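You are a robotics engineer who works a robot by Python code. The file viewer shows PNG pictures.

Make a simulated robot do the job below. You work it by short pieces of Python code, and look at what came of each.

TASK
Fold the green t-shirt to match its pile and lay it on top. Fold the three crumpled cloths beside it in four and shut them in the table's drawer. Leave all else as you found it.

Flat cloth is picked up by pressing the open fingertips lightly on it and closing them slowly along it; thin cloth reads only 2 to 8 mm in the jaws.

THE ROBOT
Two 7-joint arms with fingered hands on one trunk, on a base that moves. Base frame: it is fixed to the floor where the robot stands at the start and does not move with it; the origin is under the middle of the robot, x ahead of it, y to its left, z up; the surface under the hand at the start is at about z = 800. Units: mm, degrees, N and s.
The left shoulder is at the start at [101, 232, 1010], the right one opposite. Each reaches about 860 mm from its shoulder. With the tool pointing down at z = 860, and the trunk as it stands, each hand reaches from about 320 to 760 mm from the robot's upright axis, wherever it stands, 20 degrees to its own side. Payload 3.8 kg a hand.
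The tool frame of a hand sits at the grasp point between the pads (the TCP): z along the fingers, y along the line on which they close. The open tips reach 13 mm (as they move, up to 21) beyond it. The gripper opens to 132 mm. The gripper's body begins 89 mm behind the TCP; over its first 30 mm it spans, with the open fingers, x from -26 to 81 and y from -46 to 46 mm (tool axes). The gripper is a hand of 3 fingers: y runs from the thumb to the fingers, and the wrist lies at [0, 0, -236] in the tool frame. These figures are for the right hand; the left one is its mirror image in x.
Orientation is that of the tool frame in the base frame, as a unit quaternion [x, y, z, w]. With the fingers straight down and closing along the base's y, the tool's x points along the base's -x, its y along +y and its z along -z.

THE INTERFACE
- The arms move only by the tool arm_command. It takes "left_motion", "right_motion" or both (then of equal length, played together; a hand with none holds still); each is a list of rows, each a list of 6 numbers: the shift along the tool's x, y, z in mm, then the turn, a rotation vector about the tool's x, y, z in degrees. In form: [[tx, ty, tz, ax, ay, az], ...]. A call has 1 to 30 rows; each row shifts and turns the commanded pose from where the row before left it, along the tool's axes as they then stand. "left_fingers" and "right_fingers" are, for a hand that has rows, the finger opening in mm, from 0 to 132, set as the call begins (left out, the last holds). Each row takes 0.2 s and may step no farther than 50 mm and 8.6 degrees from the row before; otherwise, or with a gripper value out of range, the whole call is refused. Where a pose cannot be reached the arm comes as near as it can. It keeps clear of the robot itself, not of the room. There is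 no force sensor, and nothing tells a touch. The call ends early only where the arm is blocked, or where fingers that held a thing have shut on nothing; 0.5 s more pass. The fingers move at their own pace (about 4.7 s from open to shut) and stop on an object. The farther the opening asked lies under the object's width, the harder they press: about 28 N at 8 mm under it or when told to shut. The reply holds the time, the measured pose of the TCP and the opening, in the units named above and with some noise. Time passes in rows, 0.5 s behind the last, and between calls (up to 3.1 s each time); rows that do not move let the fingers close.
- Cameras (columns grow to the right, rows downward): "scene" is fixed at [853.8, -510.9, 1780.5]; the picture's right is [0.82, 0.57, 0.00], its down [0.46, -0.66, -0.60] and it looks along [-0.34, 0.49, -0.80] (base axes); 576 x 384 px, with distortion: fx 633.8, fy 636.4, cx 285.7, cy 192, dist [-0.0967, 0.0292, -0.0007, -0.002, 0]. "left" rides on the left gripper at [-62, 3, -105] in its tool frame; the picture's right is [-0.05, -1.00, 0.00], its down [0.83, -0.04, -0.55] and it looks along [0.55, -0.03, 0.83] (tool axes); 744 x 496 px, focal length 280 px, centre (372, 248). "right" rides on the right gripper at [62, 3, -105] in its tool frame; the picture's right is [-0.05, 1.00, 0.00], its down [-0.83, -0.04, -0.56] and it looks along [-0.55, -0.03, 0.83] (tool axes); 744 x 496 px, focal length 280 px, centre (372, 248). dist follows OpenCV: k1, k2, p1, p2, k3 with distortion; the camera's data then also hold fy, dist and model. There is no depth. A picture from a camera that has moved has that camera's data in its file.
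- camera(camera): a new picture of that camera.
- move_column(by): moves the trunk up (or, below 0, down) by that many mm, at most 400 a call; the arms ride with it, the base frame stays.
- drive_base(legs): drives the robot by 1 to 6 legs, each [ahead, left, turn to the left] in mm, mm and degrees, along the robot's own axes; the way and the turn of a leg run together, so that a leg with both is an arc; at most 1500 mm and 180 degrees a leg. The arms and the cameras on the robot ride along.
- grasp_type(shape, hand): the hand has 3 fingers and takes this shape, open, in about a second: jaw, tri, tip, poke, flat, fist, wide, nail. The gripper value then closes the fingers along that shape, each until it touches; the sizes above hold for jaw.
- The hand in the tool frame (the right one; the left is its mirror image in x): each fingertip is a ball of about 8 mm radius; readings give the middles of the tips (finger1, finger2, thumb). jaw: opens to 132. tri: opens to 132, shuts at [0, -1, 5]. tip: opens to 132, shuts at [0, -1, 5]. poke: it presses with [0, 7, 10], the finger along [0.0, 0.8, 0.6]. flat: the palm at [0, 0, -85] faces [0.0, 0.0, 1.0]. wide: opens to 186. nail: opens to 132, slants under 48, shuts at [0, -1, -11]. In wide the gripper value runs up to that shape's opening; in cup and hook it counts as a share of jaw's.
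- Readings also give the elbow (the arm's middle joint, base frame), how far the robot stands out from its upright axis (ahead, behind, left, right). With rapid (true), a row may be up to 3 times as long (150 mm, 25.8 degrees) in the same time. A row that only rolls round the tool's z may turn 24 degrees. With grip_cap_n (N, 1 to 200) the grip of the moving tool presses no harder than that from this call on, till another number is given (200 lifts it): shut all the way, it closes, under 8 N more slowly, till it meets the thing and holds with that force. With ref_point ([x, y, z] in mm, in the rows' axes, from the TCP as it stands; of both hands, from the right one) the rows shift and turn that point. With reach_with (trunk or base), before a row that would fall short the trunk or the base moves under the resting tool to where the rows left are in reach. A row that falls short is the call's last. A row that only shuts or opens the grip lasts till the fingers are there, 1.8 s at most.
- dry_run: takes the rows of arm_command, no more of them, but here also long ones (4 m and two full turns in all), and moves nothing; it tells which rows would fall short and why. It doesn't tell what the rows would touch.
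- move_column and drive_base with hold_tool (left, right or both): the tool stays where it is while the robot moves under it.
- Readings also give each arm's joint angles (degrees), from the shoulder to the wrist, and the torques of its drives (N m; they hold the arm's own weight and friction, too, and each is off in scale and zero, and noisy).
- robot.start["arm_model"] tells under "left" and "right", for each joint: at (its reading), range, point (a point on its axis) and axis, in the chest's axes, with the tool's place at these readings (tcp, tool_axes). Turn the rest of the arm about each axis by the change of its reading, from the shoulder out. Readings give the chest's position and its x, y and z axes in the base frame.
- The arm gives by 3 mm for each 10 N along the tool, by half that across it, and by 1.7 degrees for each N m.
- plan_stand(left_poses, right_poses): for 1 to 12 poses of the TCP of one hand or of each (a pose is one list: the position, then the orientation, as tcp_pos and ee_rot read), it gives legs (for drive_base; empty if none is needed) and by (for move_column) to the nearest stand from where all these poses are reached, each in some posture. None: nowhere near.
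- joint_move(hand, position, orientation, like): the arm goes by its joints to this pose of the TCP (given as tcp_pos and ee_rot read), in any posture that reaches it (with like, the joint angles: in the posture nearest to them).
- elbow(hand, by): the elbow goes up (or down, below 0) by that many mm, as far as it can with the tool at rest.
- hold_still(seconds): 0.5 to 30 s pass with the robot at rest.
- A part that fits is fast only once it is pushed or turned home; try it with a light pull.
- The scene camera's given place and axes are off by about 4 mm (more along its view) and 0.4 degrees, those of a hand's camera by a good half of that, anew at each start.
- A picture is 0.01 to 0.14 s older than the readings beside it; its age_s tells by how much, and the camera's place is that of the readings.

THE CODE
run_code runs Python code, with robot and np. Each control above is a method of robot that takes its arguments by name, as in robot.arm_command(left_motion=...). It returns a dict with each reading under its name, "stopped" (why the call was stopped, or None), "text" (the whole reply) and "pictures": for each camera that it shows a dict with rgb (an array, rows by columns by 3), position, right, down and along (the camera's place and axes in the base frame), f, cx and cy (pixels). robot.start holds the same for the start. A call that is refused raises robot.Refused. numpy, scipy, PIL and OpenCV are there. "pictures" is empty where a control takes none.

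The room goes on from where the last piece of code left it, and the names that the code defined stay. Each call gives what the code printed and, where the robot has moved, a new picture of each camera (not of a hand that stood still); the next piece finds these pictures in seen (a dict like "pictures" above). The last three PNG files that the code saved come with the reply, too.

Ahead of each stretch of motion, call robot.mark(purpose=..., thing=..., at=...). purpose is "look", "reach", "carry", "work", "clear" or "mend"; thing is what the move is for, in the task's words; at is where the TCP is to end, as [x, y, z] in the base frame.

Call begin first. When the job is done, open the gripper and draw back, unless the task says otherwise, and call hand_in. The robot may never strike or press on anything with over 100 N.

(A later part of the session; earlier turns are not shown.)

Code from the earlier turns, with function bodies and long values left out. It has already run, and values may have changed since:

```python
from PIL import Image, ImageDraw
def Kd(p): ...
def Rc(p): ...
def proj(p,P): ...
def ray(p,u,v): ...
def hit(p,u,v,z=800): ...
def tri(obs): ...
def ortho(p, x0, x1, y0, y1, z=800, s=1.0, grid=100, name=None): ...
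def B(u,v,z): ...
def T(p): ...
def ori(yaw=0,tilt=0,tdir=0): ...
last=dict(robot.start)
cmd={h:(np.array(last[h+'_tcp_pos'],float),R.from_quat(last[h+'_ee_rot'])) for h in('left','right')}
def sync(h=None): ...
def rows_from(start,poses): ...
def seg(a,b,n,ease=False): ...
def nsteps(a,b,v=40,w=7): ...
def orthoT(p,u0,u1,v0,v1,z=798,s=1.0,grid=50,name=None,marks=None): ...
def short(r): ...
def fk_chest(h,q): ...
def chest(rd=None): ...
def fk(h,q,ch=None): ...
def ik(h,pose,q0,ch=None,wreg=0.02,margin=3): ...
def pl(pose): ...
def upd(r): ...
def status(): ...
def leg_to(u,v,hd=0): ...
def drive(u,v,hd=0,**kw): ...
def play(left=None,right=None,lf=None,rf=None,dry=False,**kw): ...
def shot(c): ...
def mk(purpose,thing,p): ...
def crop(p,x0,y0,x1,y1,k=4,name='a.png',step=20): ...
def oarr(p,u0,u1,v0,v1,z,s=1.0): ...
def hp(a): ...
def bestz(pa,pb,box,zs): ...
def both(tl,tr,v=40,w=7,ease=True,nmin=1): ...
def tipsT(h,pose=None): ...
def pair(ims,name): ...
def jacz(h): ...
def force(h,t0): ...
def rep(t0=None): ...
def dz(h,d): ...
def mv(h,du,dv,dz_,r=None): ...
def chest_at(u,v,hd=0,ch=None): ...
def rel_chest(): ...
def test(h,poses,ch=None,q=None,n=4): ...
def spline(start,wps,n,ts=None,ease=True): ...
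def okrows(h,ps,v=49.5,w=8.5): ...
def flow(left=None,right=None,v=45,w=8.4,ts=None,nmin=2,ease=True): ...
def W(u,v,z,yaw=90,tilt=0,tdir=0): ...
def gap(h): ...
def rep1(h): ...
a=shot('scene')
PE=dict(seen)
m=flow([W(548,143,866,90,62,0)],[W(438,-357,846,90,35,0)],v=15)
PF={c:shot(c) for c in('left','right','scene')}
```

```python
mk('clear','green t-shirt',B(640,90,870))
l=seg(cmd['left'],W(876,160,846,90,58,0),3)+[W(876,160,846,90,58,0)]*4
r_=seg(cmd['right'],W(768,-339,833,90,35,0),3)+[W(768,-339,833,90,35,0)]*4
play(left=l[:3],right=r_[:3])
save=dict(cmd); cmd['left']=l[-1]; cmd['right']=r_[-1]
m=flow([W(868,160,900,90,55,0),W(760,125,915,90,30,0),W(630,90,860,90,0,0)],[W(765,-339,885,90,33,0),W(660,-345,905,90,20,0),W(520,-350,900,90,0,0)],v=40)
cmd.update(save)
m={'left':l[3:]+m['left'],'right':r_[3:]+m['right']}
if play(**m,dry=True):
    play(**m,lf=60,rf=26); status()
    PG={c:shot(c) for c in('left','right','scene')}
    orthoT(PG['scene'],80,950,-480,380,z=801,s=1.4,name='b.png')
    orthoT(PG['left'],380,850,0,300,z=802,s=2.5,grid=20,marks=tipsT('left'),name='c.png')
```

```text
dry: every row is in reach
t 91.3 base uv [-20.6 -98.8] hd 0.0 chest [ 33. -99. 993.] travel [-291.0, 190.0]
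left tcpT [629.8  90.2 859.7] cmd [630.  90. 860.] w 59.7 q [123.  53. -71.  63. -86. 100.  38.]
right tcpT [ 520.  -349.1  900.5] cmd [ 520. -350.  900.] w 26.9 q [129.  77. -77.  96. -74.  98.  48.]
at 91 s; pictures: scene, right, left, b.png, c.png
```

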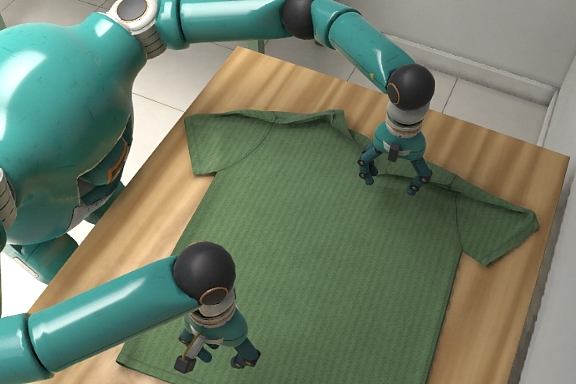

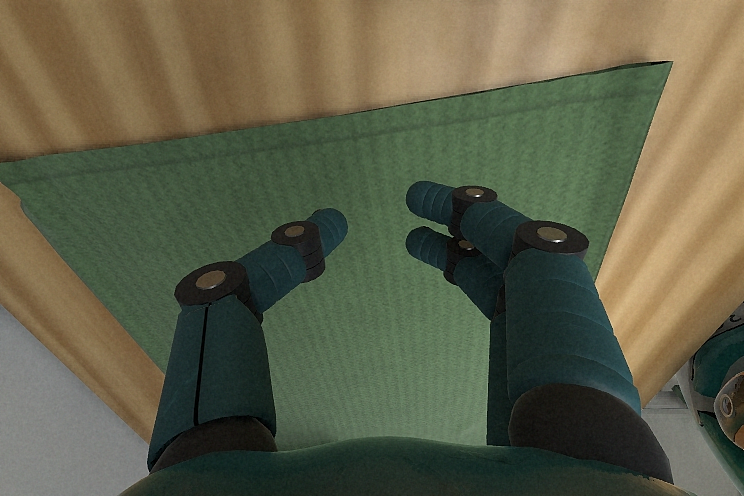

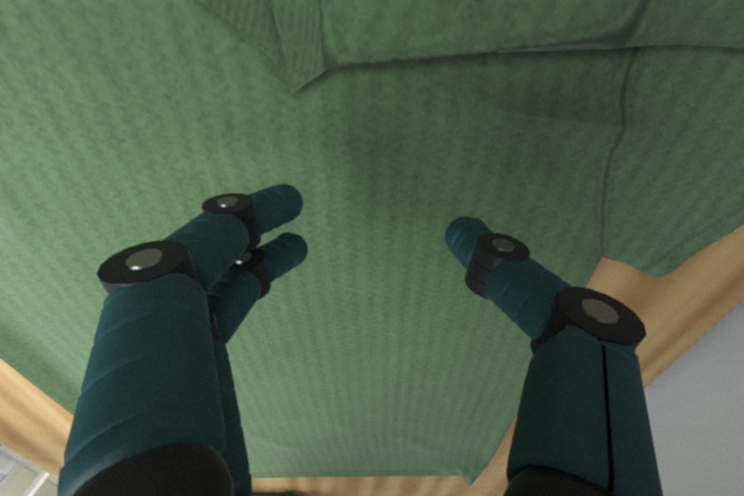

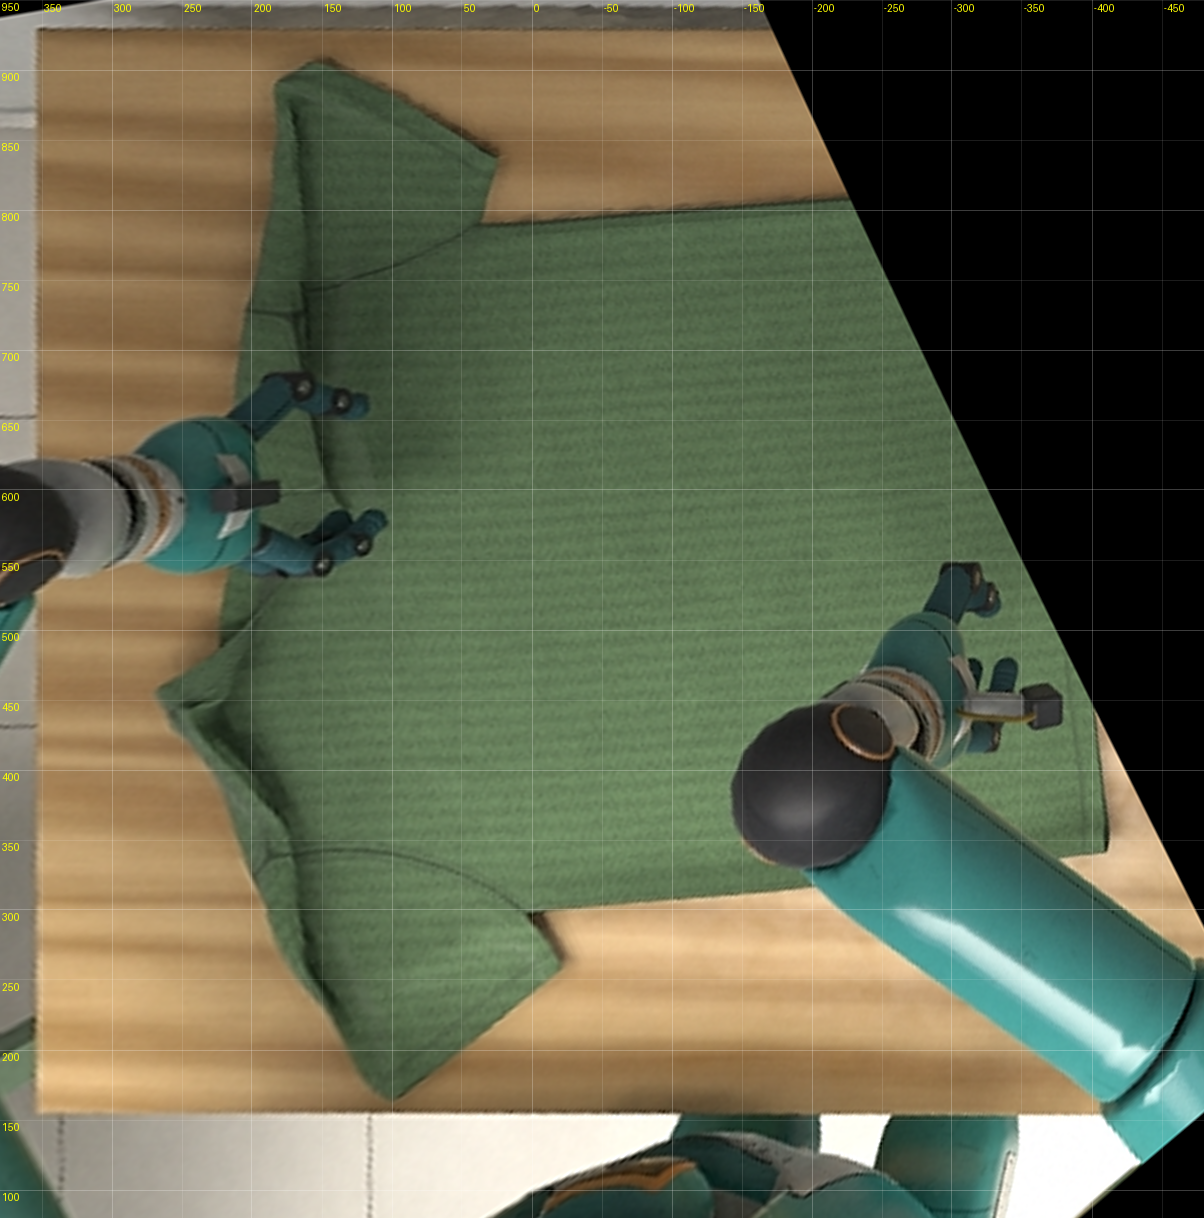

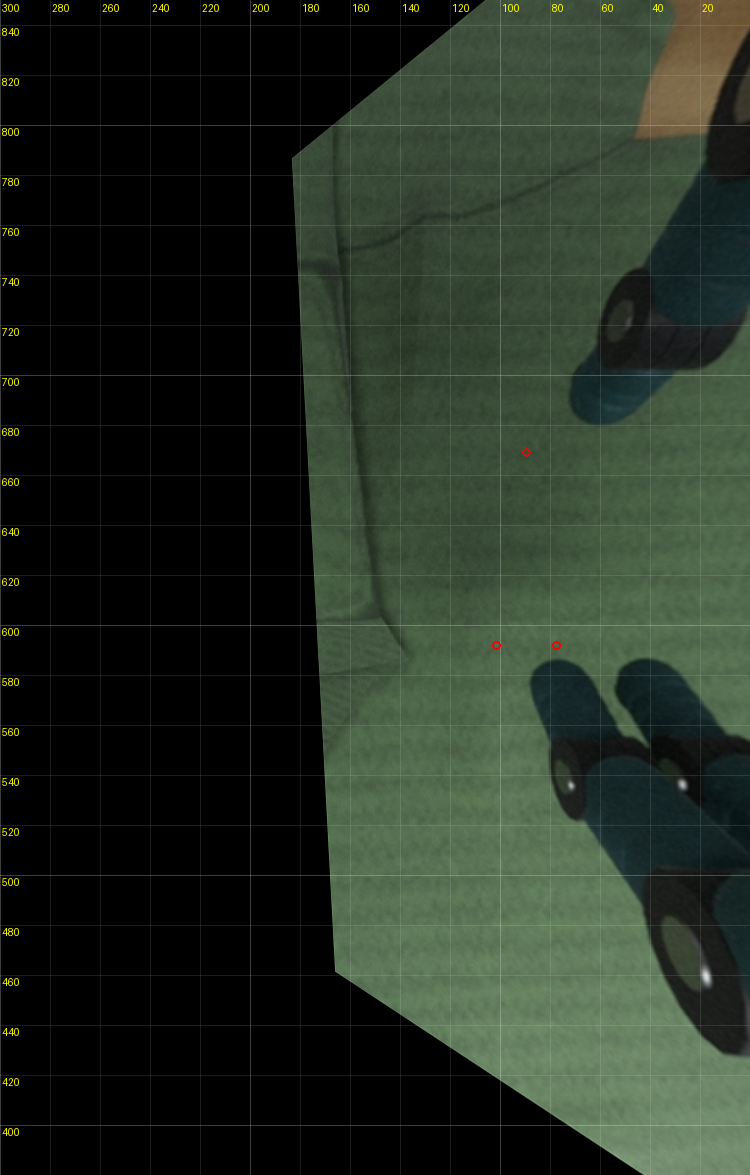

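```python
mk('mend','green t-shirt',B(640,320,816))
l=flow([W(637,96,830),W(637,112,816,90,1,180)],v=18)['left']
l+=seg(l[-1],W(645,318,815.5,90,1,180),12)
l+=seg(l[-1],W(640,335,865),3)
if play(left=l,dry=True):
    play(left=l); rep()
    PH={c:shot(c) for c in('left','scene')}
    orthoT(PH['scene'],80,950,-480,380,z=801,s=1.4,name='b.png')
```

```text
dry: every row is in reach
left cmd z 865.0 err [0.7 0.4 1. ] w 59.7 tips [4.3, 4.1, 3.7] F  [11.52, 3.28, 4.75, -0.08, -0.17, 0.0, -0.07]
right cmd z 900.0 err [ 0.1  0.2 -0.1] w 26.9 tips [5.3, 5.3, 3.6] F  [16.54, 3.45, 4.89, -1.82, -0.14, -0.16, 0.19]
at 96 s; pictures: scene, left, b.png
```

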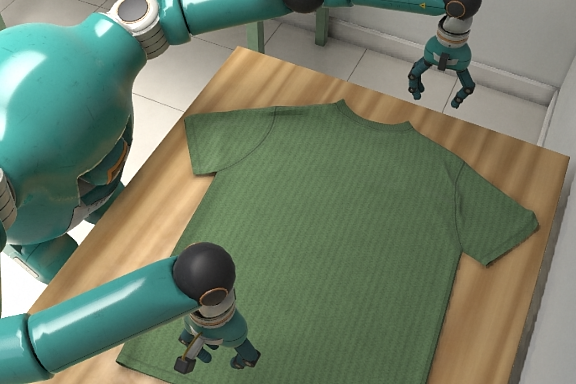

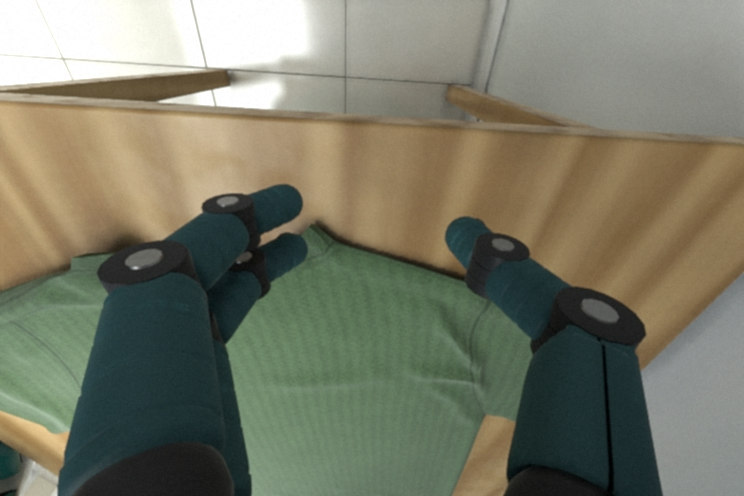

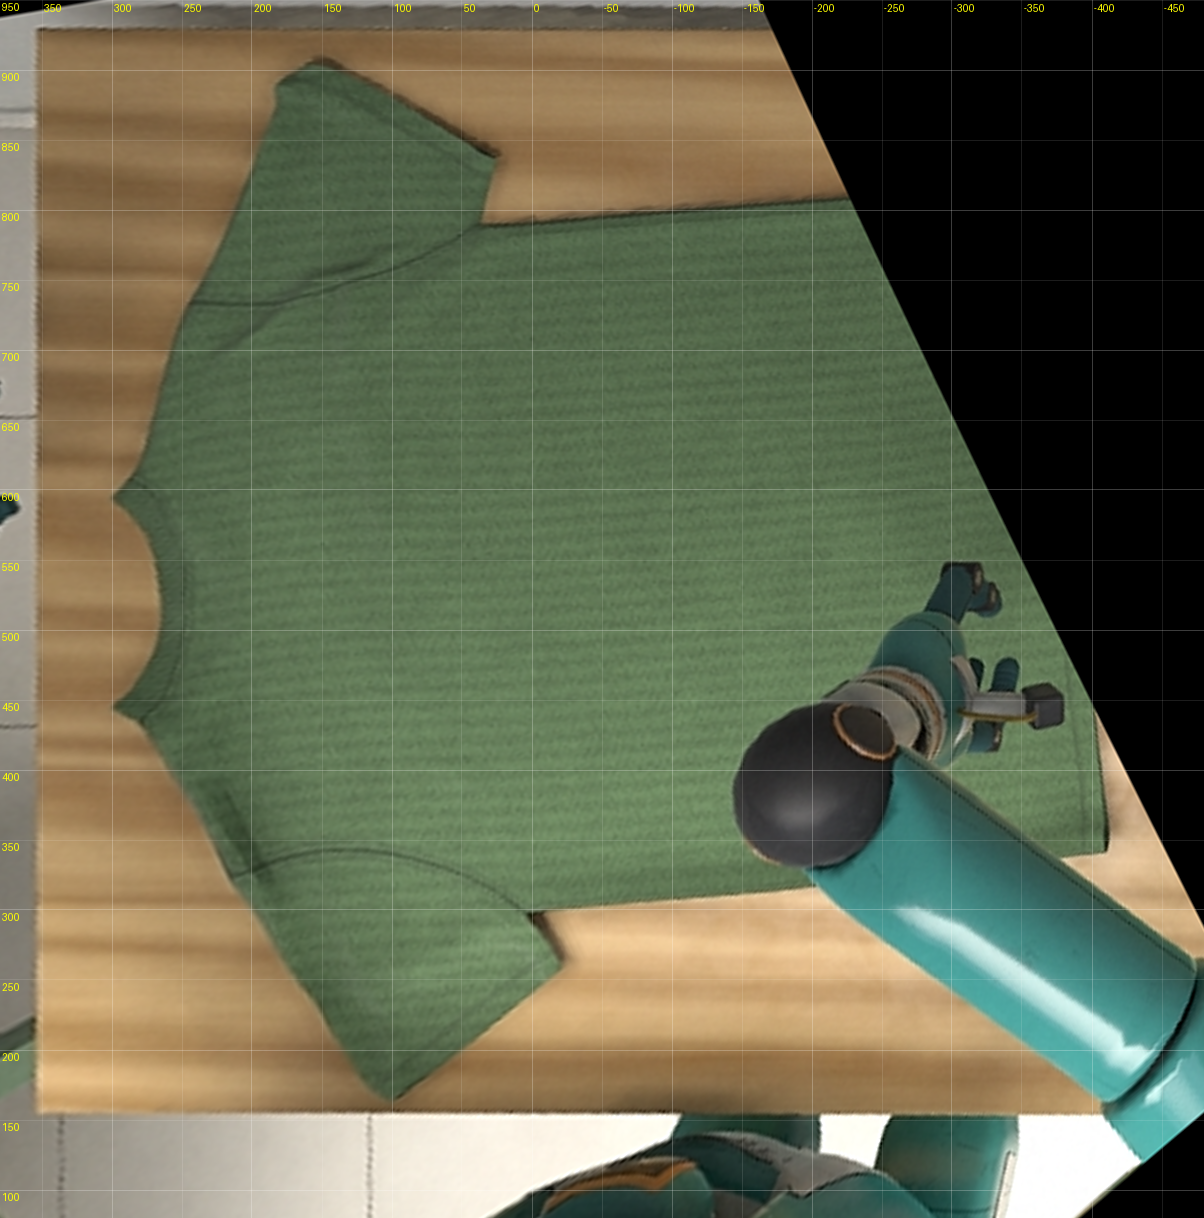

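```python
mk('reach','green t-shirt',B(198,101,812))
r=drive(-192,-130,0)
m=flow([W(300,190,885,93),W(199,102,840,95,1.5,180)],[W(358,-382,870,93),W(362,-384,838,95,1.5,180)],v=45)
if play(**m,dry=True):
    play(**m,lf=26); status()
    PI={c:shot(c) for c in('left','right','scene')}
    pair([orthoT(PI['left'],120,320,0,200,z=801,s=3.2,grid=20,marks=tipsT('left')),orthoT(PI['right'],280,480,-480,-280,z=798,s=3.2,grid=20,marks=tipsT('right'))],'c.png')
```

```text
dry: every row is in reach
t 100.6 base uv [-191.1 -129.6] hd -0.2 chest [-135. -131.  993.] travel [-291.0, 191.0]
left tcpT [199.3 101.6 840.1] cmd [199. 102. 840.] w 27.0 q [116.  90. -67. 133. -72.  91.  76.]
right tcpT [ 361.7 -384.6  838.2] cmd [ 362. -384.  838.] w 26.9 q [122.  76. -79.  96. -78.  92.  42.]
at 101 s; pictures: scene, right, left, c.png
```

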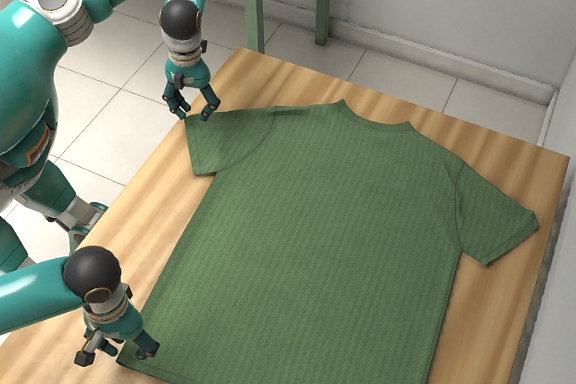

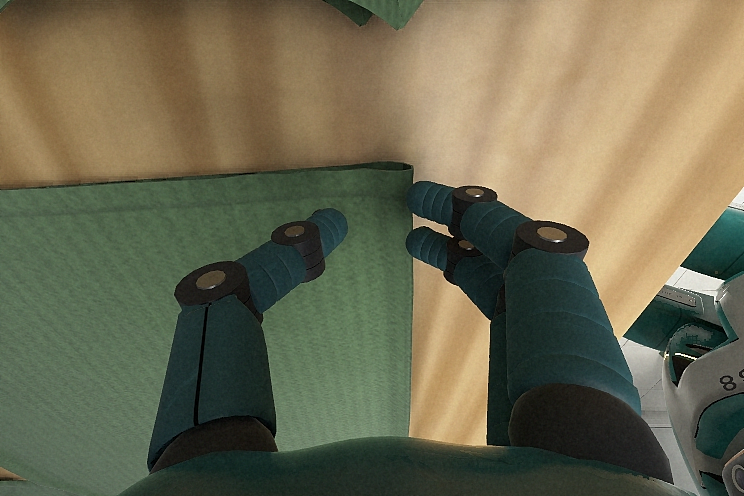

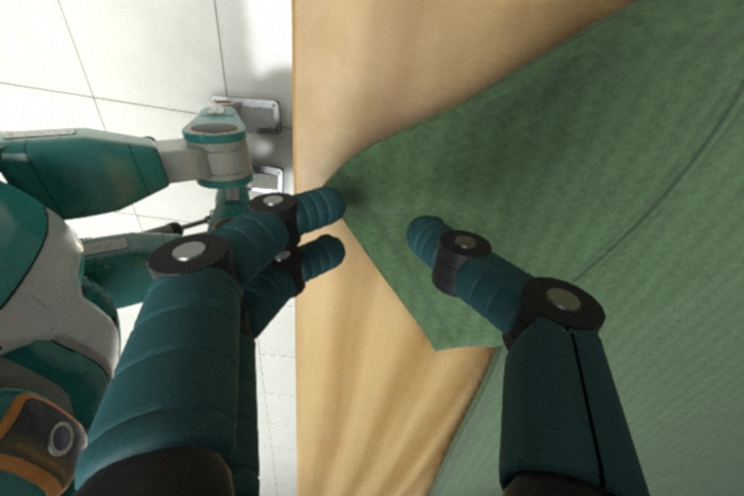

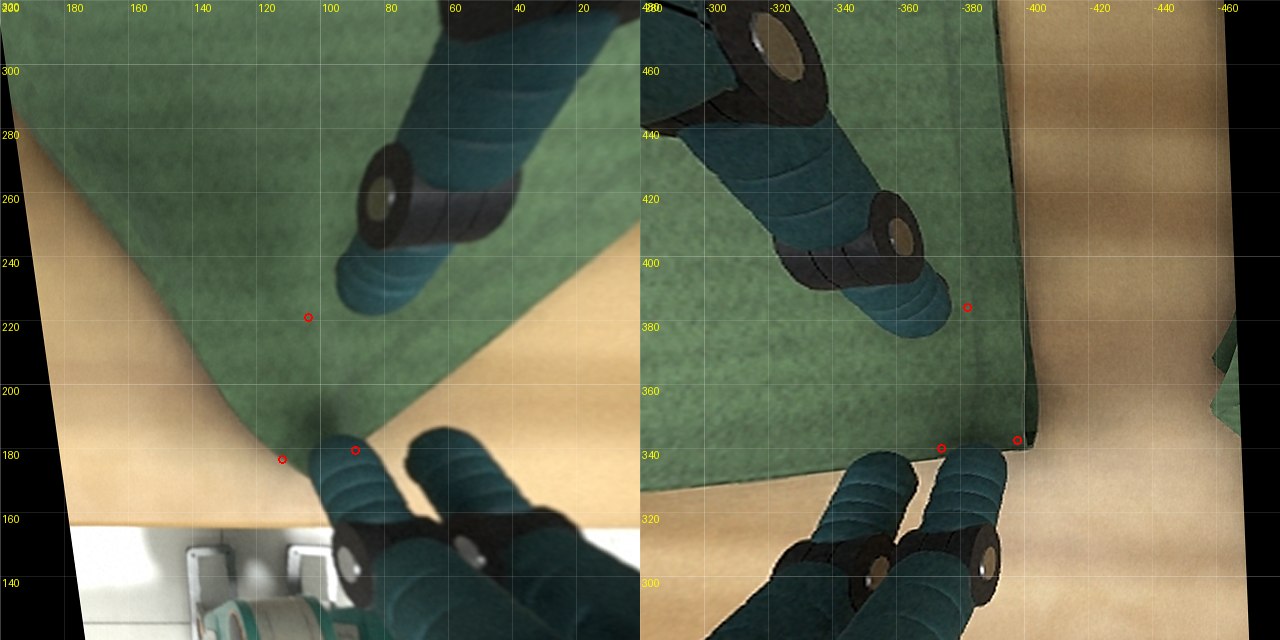

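```python
m=flow([W(203,102,818,95,1.5,180)],[W(361,-376,816,95,1.5,180)],v=12)
m['left']+=seg(m['left'][-1],W(203,102,810.5,95,1.5,180),2); m['right']+=seg(m['right'][-1],W(361,-376,808.5,95,1.5,180),2)
play(**m); rep()
mk('work','green t-shirt',B(203,102,811))
play(left=[cmd['left']]*5,right=[cmd['right']]*5,lf=0,rf=0); rep(); print(gap('left'),gap('right'),last['left_fingertips'],last['right_fingertips'])
```

```text
left cmd z 810.5 err [ 1.  -0.3  2.6] w 26.5 tips [5.5, 5.4, 4.4] F  [5.43, 1.78, 5.04, -1.47, -0.12, -0.06, -0.14]
right cmd z 808.5 err [-0.1 -0.   2.6] w 27.0 tips [5.3, 5.3, 3.6] F  [14.36, 5.21, 3.72, -0.23, 0.14, -0.12, 0.23]
left cmd z 810.5 err [ 1.5 -0.3  2.1] w 0.0 tips [4.0, 4.7, 3.4] F  [5.15, 1.99, 5.01, -1.02, 0.01, 0.04, -0.15]
right cmd z 808.5 err [-0.2  0.3  2.7] w 0.0 tips [5.7, 5.9, 4.4] F  [14.13, 5.01, 3.59, -0.88, -0.07, 0.01, 0.21]
8.9 12.4 [[-12.2, -0.8, 4.0], [12.4, 3.9, 4.7], [0.1, -7.4, 3.4]] [[11.9, 3.2, 5.7], [-12.1, 3.0, 5.9], [-0.3, -9.3, 4.4]]
at 105 s; pictures: scene, right, left
```

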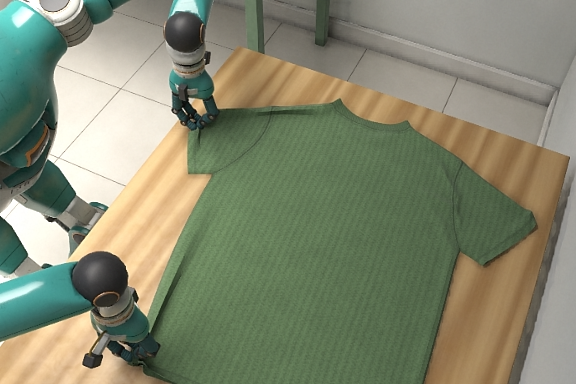

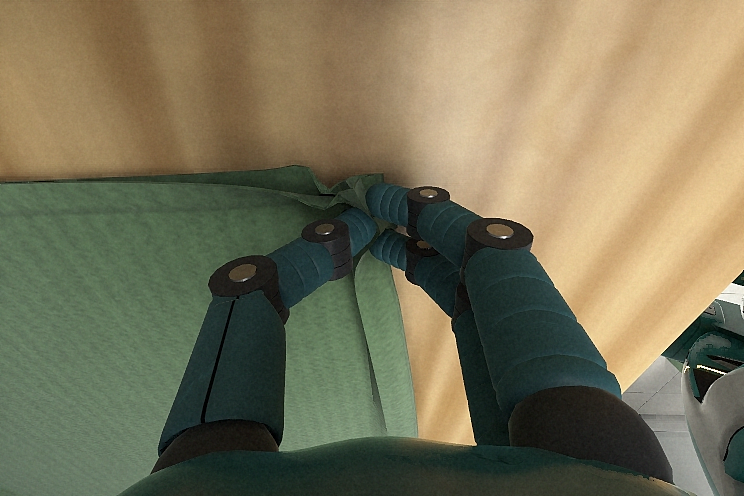

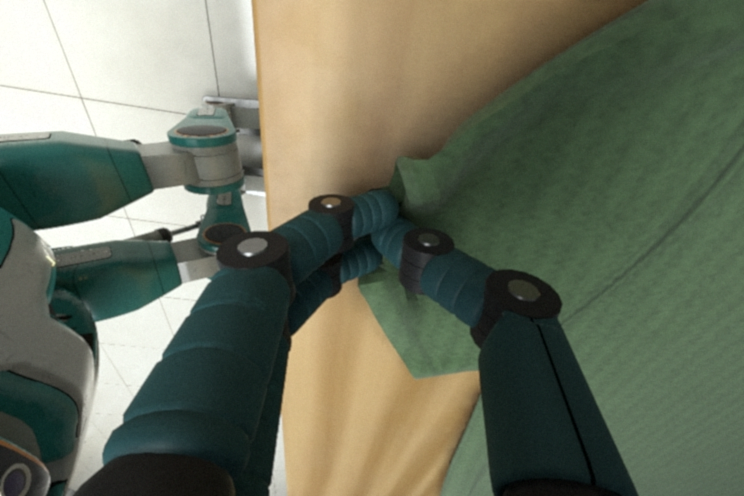

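```python
mk('work','green t-shirt',B(5,126,833))
play(**flow([W(198,106,832,90)],[W(312,-384,831,90)],v=16))
r=drive(-382,-108,0); status(); print(gap('left'),gap('right'))
PJ={c:shot(c) for c in('left','right','scene')}
orthoT(PJ['scene'],0,780,-480,380,z=801,s=1.5,name='b.png')
```

```text
t 108.1 base uv [-384.9 -112.5] hd 0.1 chest [-328. -110.  993.] travel [-291.0, 191.0]
left tcpT [  3.8 128.3 832.2] cmd [  3.8 128.3 832.2] w 0.0 q [114.  92. -66. 134. -75.  90.  71.]
right tcpT [ 120.  -361.4  831.6] cmd [ 120.  -361.4  831.6] w 0.0 q [122.  84. -79. 110. -77.  89.  54.]
8.6 12.4
at 108 s; pictures: scene, right, left, b.png
```

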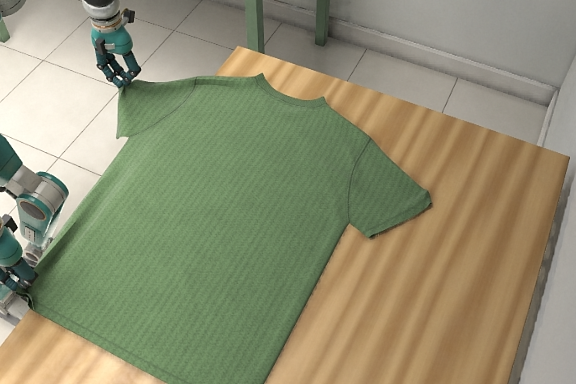

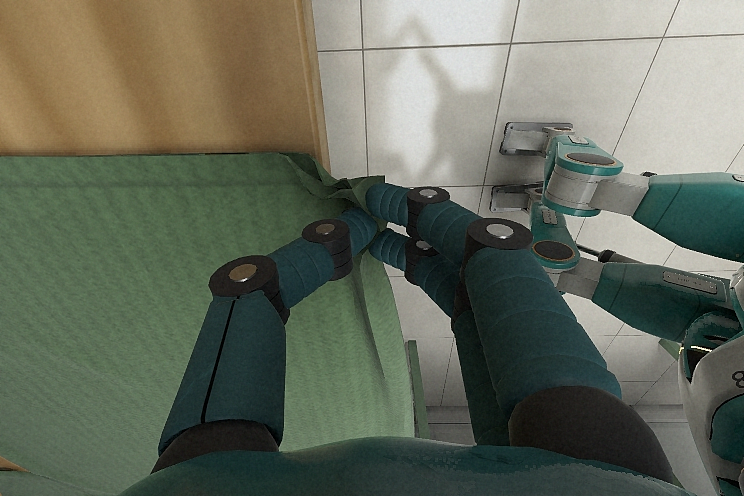

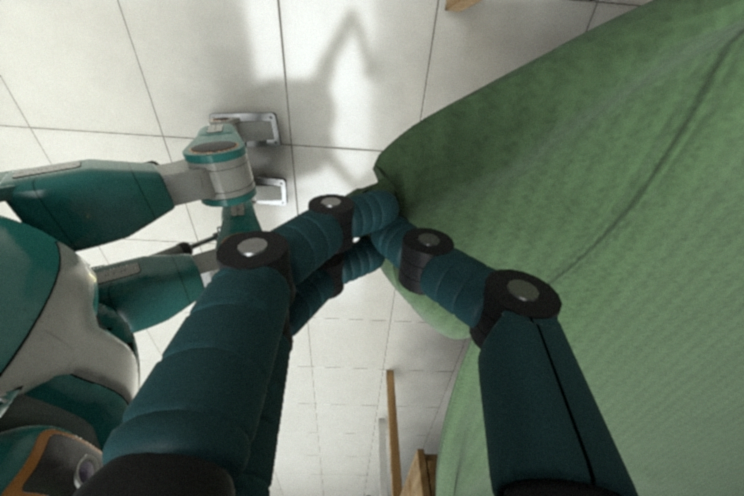

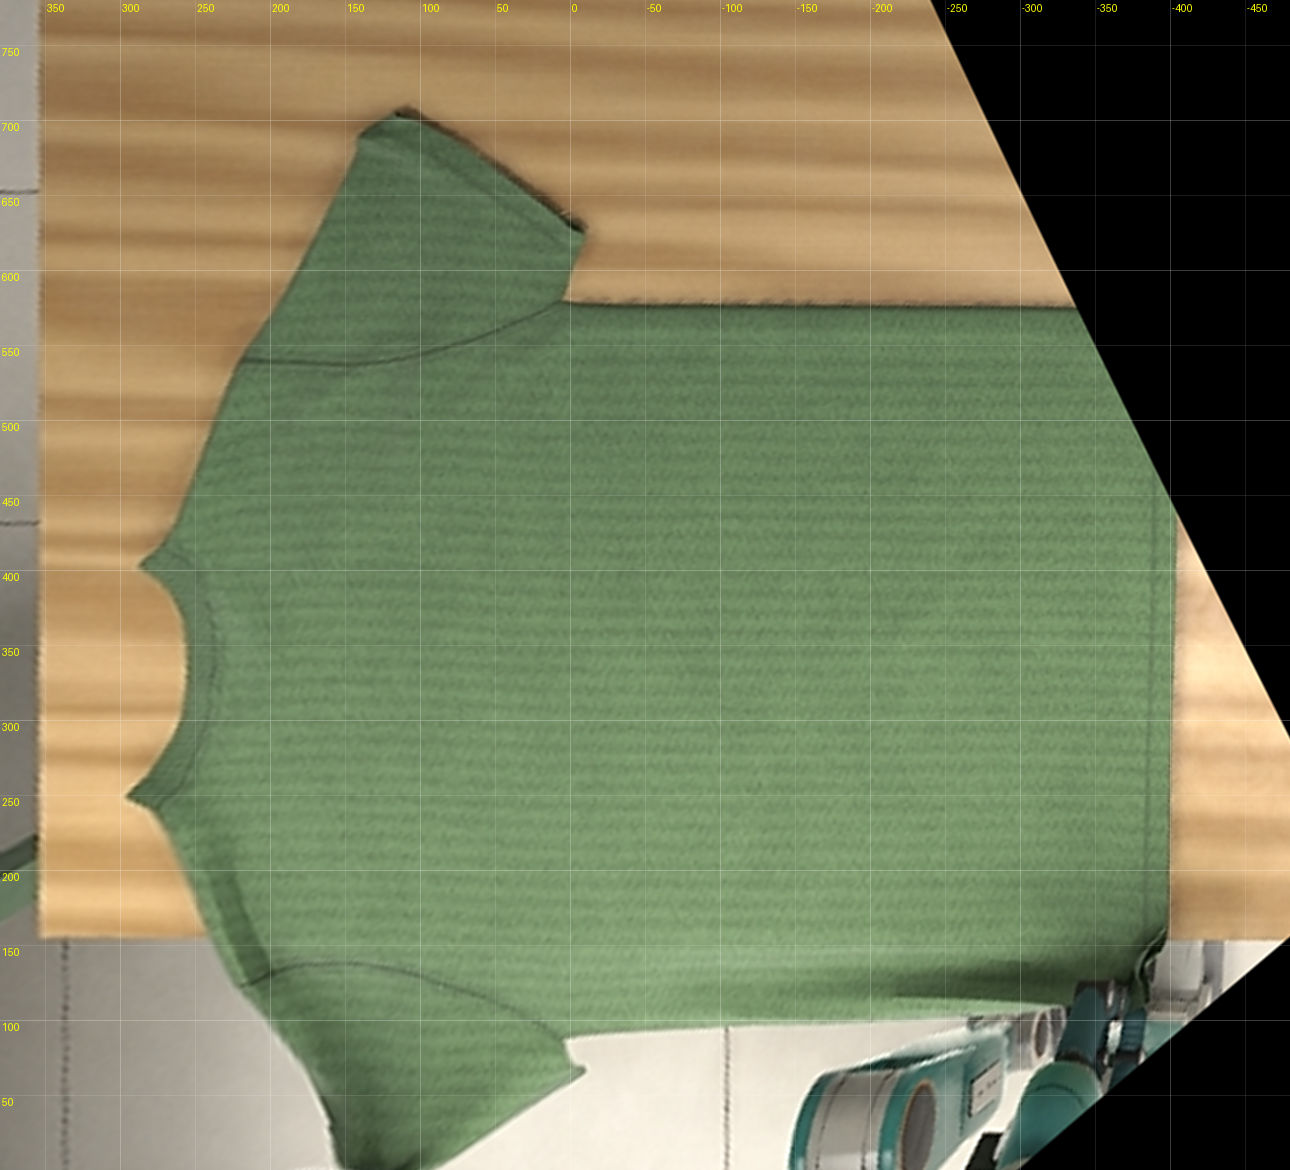

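```python
mk('work','green t-shirt',B(322,128,830))
play(**flow([W(40,128,880),W(88,128,914,90,5,180)],[W(145,-362,848),W(170,-362,853,90,10,180)],v=25))
x,y,hd=last['robot x, y, heading']; b=T([x,y,0])
r=drive(b[0]+170,b[1],hd-9.2,hold_tool='right'); status()
m=flow([W(302,128,872,90,24,180),W(320,128,831,90,34,180)],[W(205,-362,846,90,28,180),W(222,-362,829,90,40,180)],v=20,w=6)
if play(**m,dry=True):
    r=play(**m); status()
    PK={c:shot(c) for c in('left','right','scene')}
    orthoT(PK['scene'],100,760,-480,380,z=803,s=1.5,name='b.png')
    pair([orthoT(PK['left'],140,400,-60,240,z=805,s=2.4,grid=20),orthoT(PK['right'],140,340,-440,-240,z=803,s=3.1,grid=20)],'c.png')
```

```text
t 113.7 base uv [-214.3 -109.6] hd 0.4 chest [-158. -108.  994.] travel [-291.0, 190.0]
left tcpT [258.  130.3 913.7] cmd [258.  130.3 913.7] w 0.0 q [122.  79. -63. 106. -69. 106.  59.]
right tcpT [ 171.1 -360.8  852.5] cmd [ 171.1 -360.8  852.5] w 0.0 q [123.  93. -76. 126. -64.  94.  63.]
dry: every row is in reach
t 115.6 base uv [-214.4 -109.5] hd 0.4 chest [-158. -108.  993.] travel [-291.0, 190.0]
left tcpT [319.7 128.  830.9] cmd [320. 128. 831.] w 0.0 q [128.  56. -97.  61. -54. 112.  32.]
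right tcpT [ 221.1 -361.8  828.7] cmd [ 222. -362.  829.] w 0.0 q [119.  72. -85.  90. -53. 111.  48.]
at 116 s; pictures: scene, right, left, b.png, c.png
```

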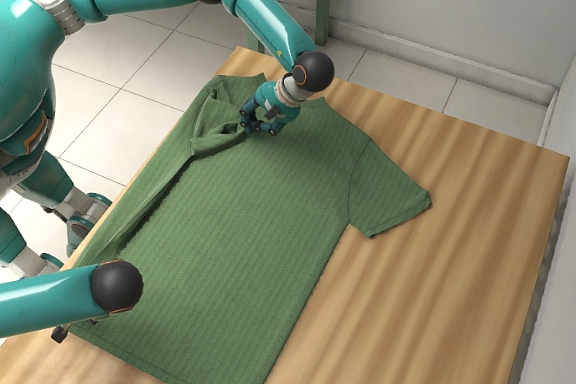

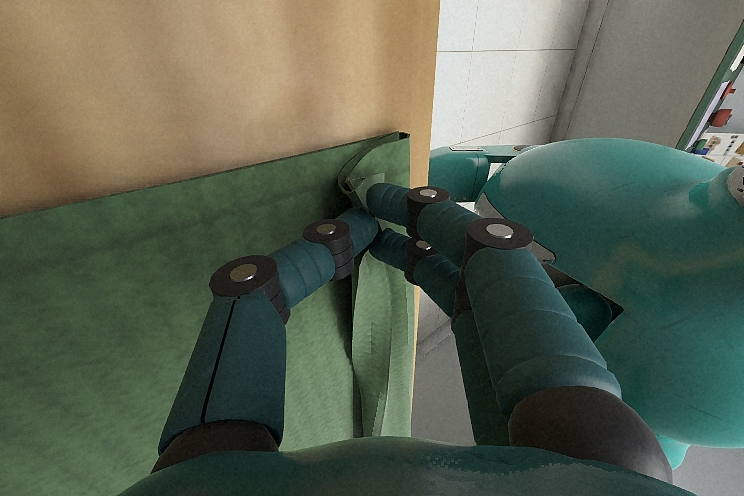

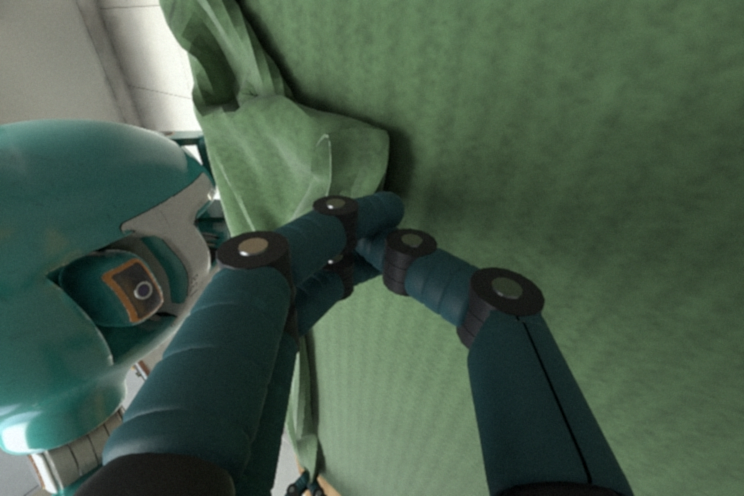

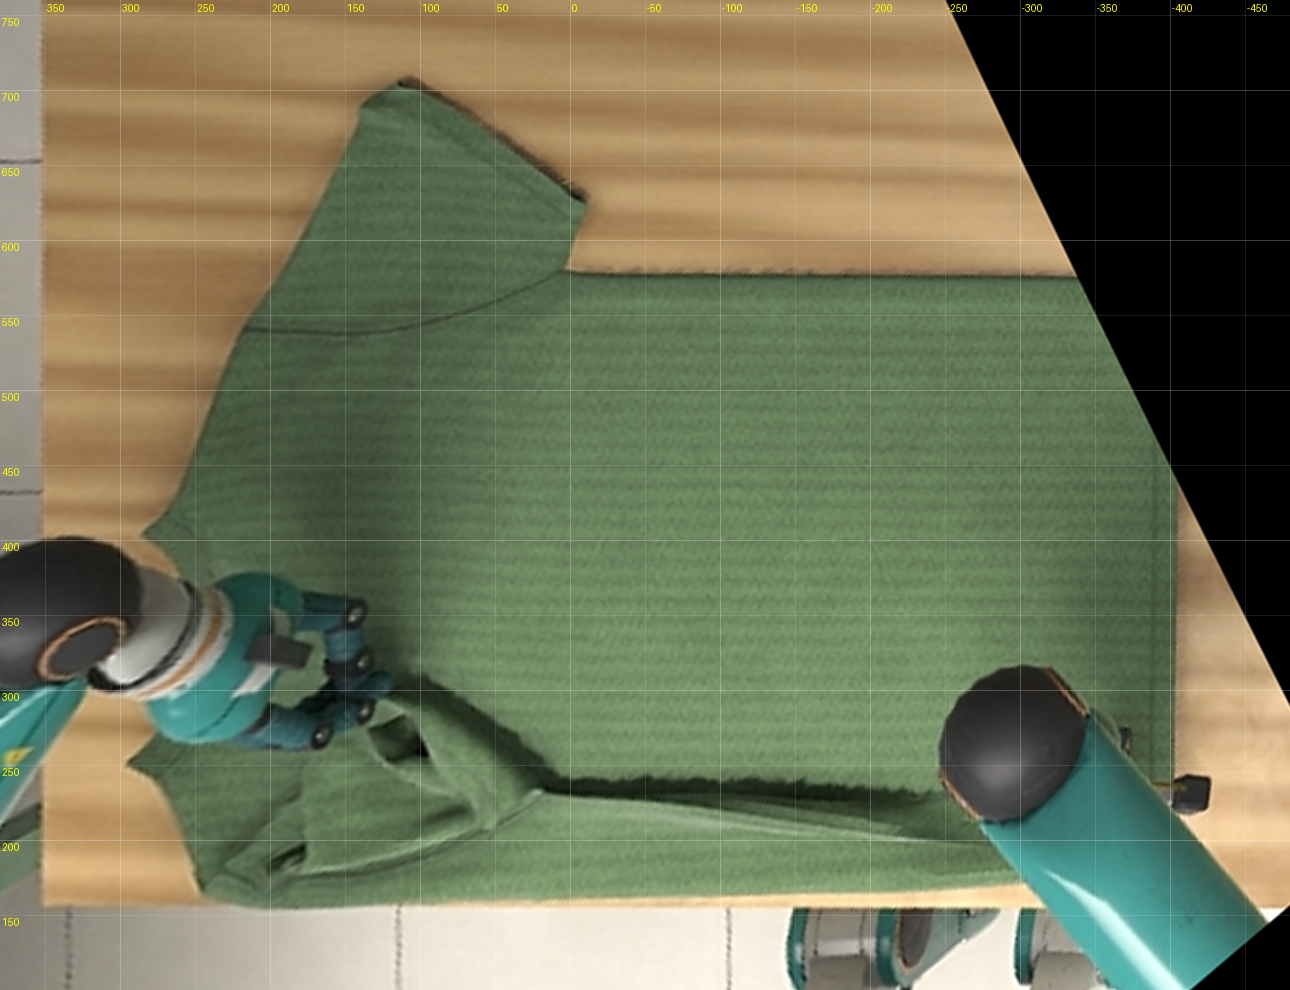

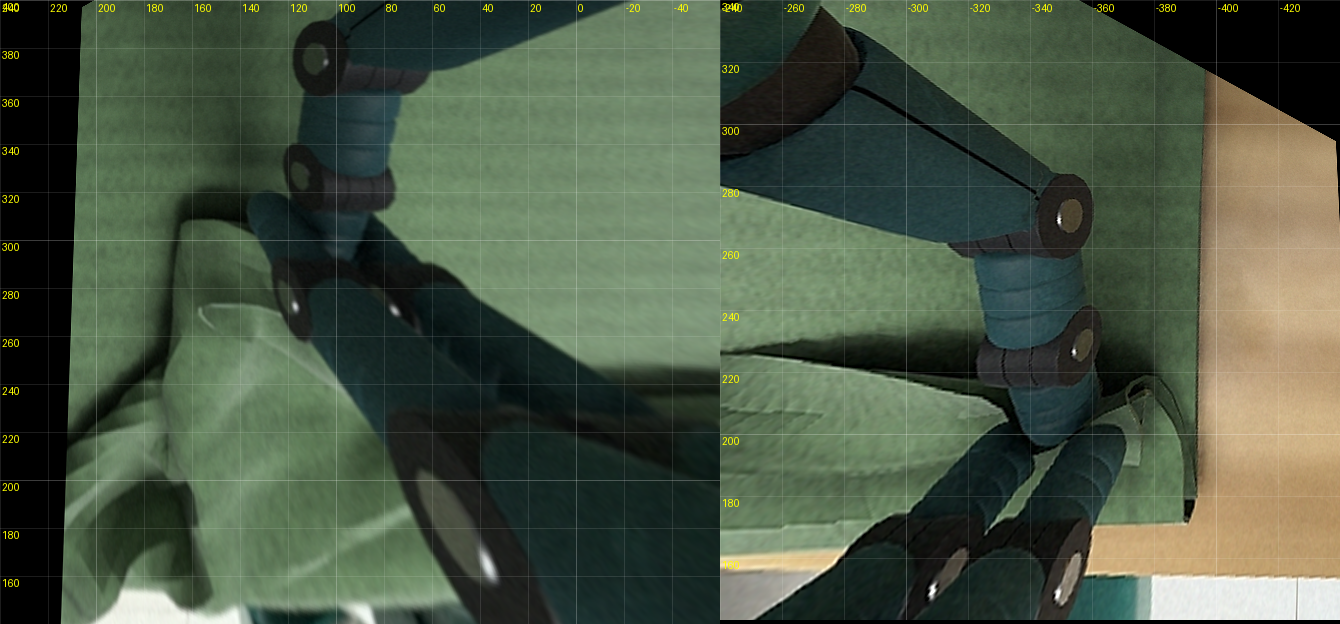

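```python
print(gap('left'),gap('right'),last['left_fingertips'])
mk('mend','green t-shirt',B(275,120,890))
play(**flow([W(325,128,870,90,25,180),W(275,105,895,90,0,180)],None,v=25),lf=44); status()
PL={c:shot(c) for c in('left','scene')}
crop(PL['scene'],150,60,300,190,8,'a.png')
pair([orthoT(PL['left'],130,400,-60,220,z=815,s=2.6,grid=20,marks=tipsT('left')),orthoT(PL['scene'],130,400,-20,280,z=815,s=2.6,grid=20)],'c.png')
```

```text
-4.2 11.9 [[-11.3, -2.9, 1.9], [11.9, -2.6, 3.0], [-0.2, 1.5, 1.1]]
t 117.3 base uv [-214.4 -109.5] hd 0.4 chest [-158. -108.  994.] travel [-291.0, 190.0]
left tcpT [274.5 105.1 895.3] cmd [275. 105. 895.] w 44.0 q [145.  79. -96. 109. -67.  88.  57.]
right tcpT [ 221.2 -362.   828.7] cmd [ 222. -362.  829.] w 0.0 q [119.  72. -85.  90. -53. 111.  48.]
at 117 s; pictures: scene, left, a.png, c.png
```

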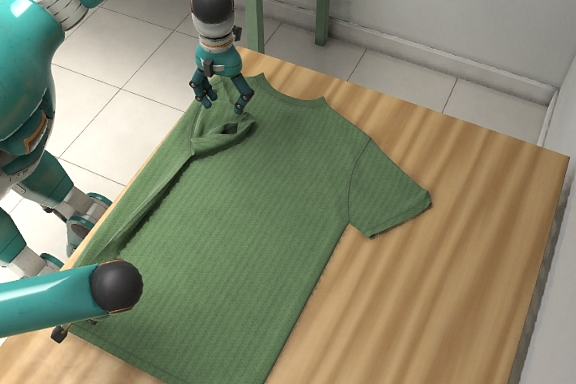

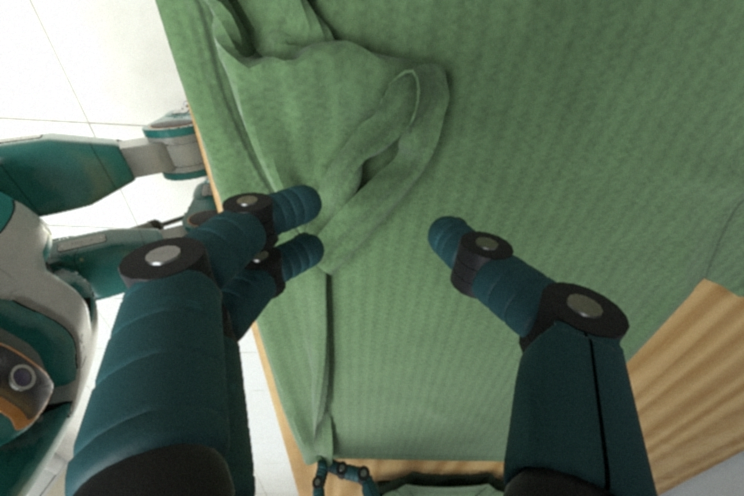

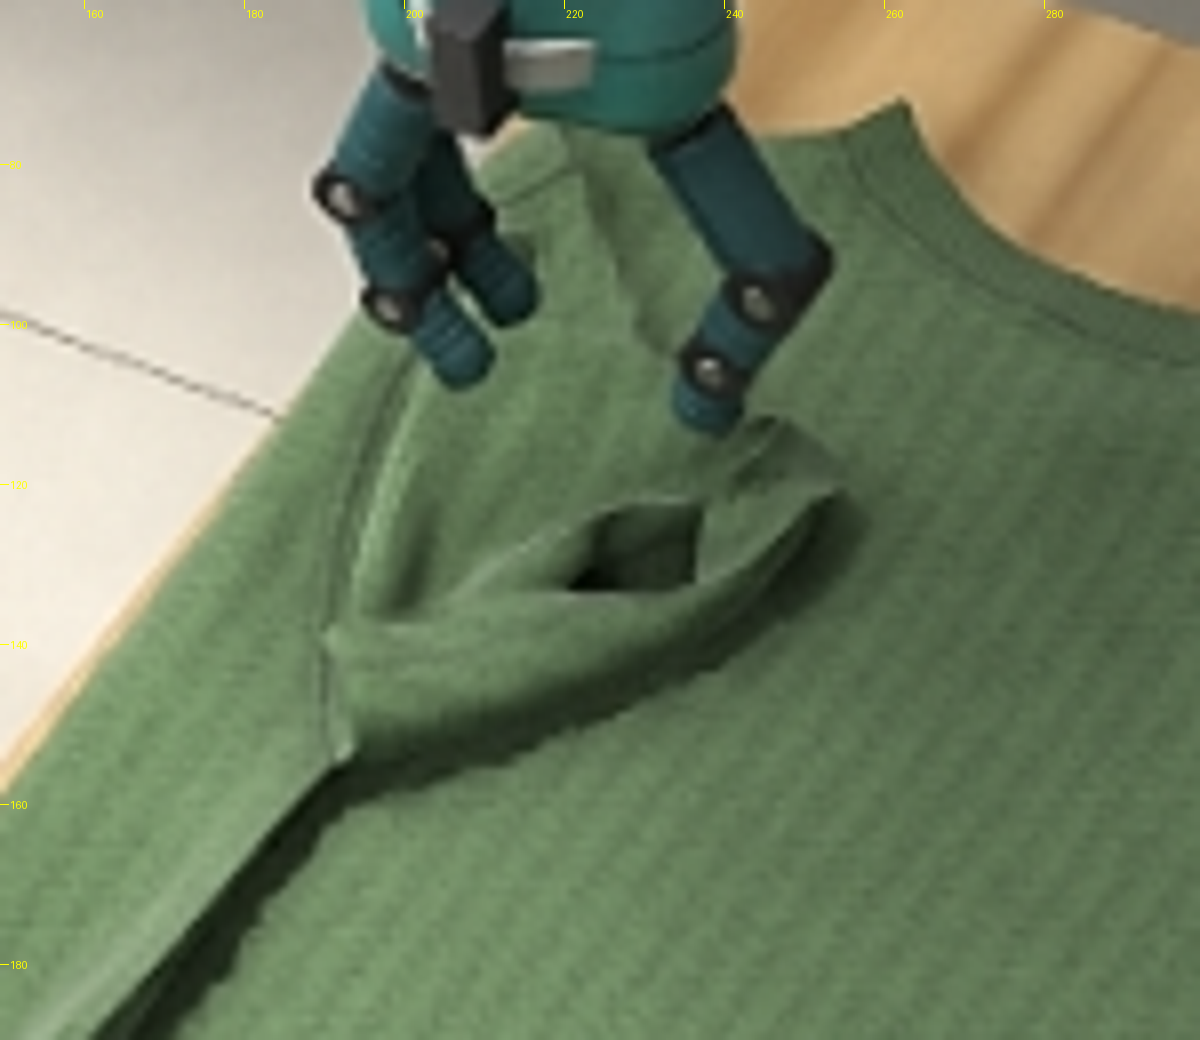

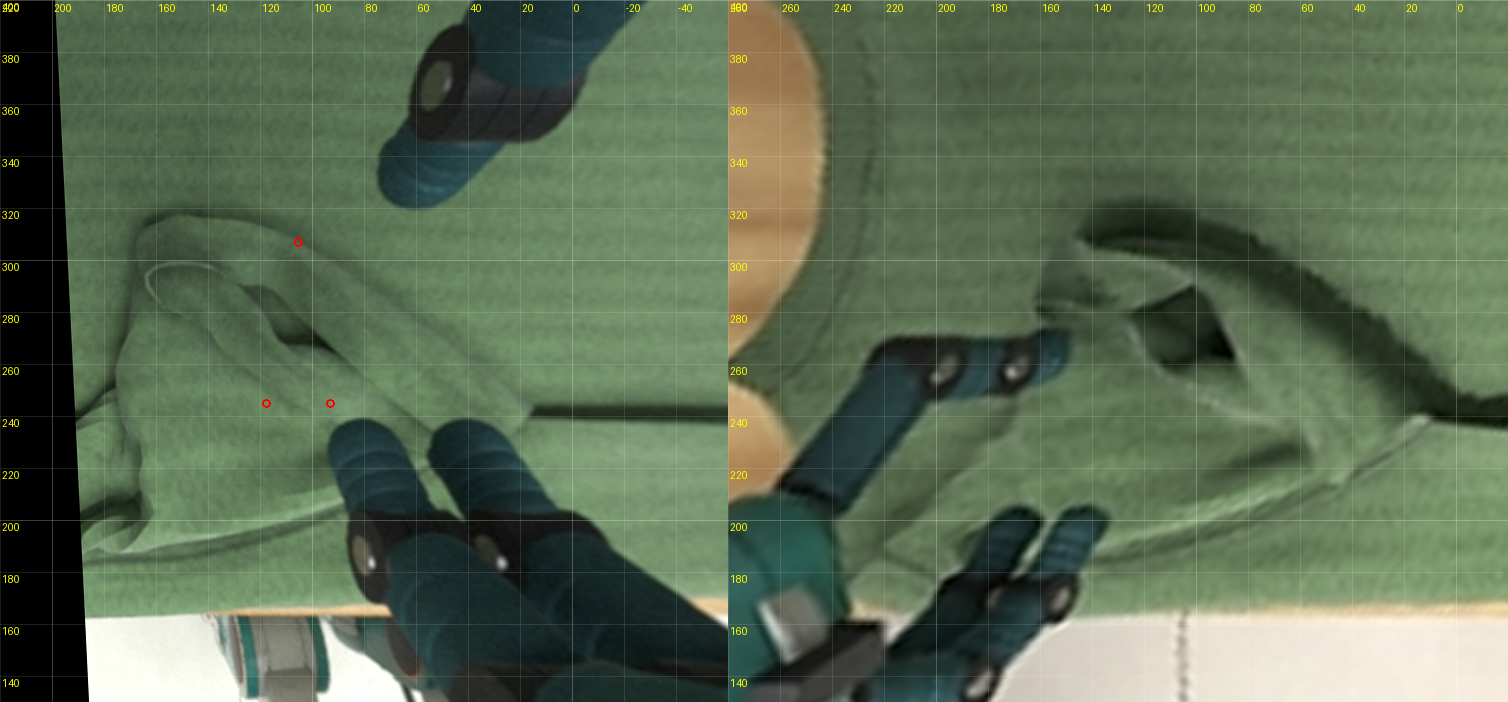

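```python
crop(PL['left'],280,30,480,230,6,'a.png',10)
crop(PK['left'],260,90,420,230,6,'b.png',10)
X,e=tri([(PL['left'],360,190),(PL['scene'],236.5,132.5)]);print(np.round(T(X),1),e)
X,e=tri([(PL['left'],411,72),(PL['scene'],245,112)]);print(np.round(T(X),1),e)
X,e=tri([(PL['left'],411,72),(PK['left'],325,135)]);print(np.round(T(X),1),e)
X,e=tri([(PL['left'],332,274),(PL['scene'],193,154)]);print(np.round(T(X),1),e)
X,e=tri([(PL['left'],701,279),(PL['scene'],349,223)]);print('armpit far',np.round(T(X),1),e)
```

```text
[278.7  97.8 815.6] [array([17.3, -6.8]), array([-6.1, -1. ])]
[287.6 159.4 820.7] [array([-10.7,   7.8]), array([ 3.2, -0.6])]
[292.  163.7 828.7] [array([-0. , -0.5]), array([0.1, 0.6])]
[242.5  13.8 814.1] [array([-2.8,  1.1]), array([1.2, 0.4])]
armpit far [582.4  10.5 798.7] [array([-6.7,  1.4]), array([ 2. , -1.3])]
at 117 s; pictures: a.png, b.png
```

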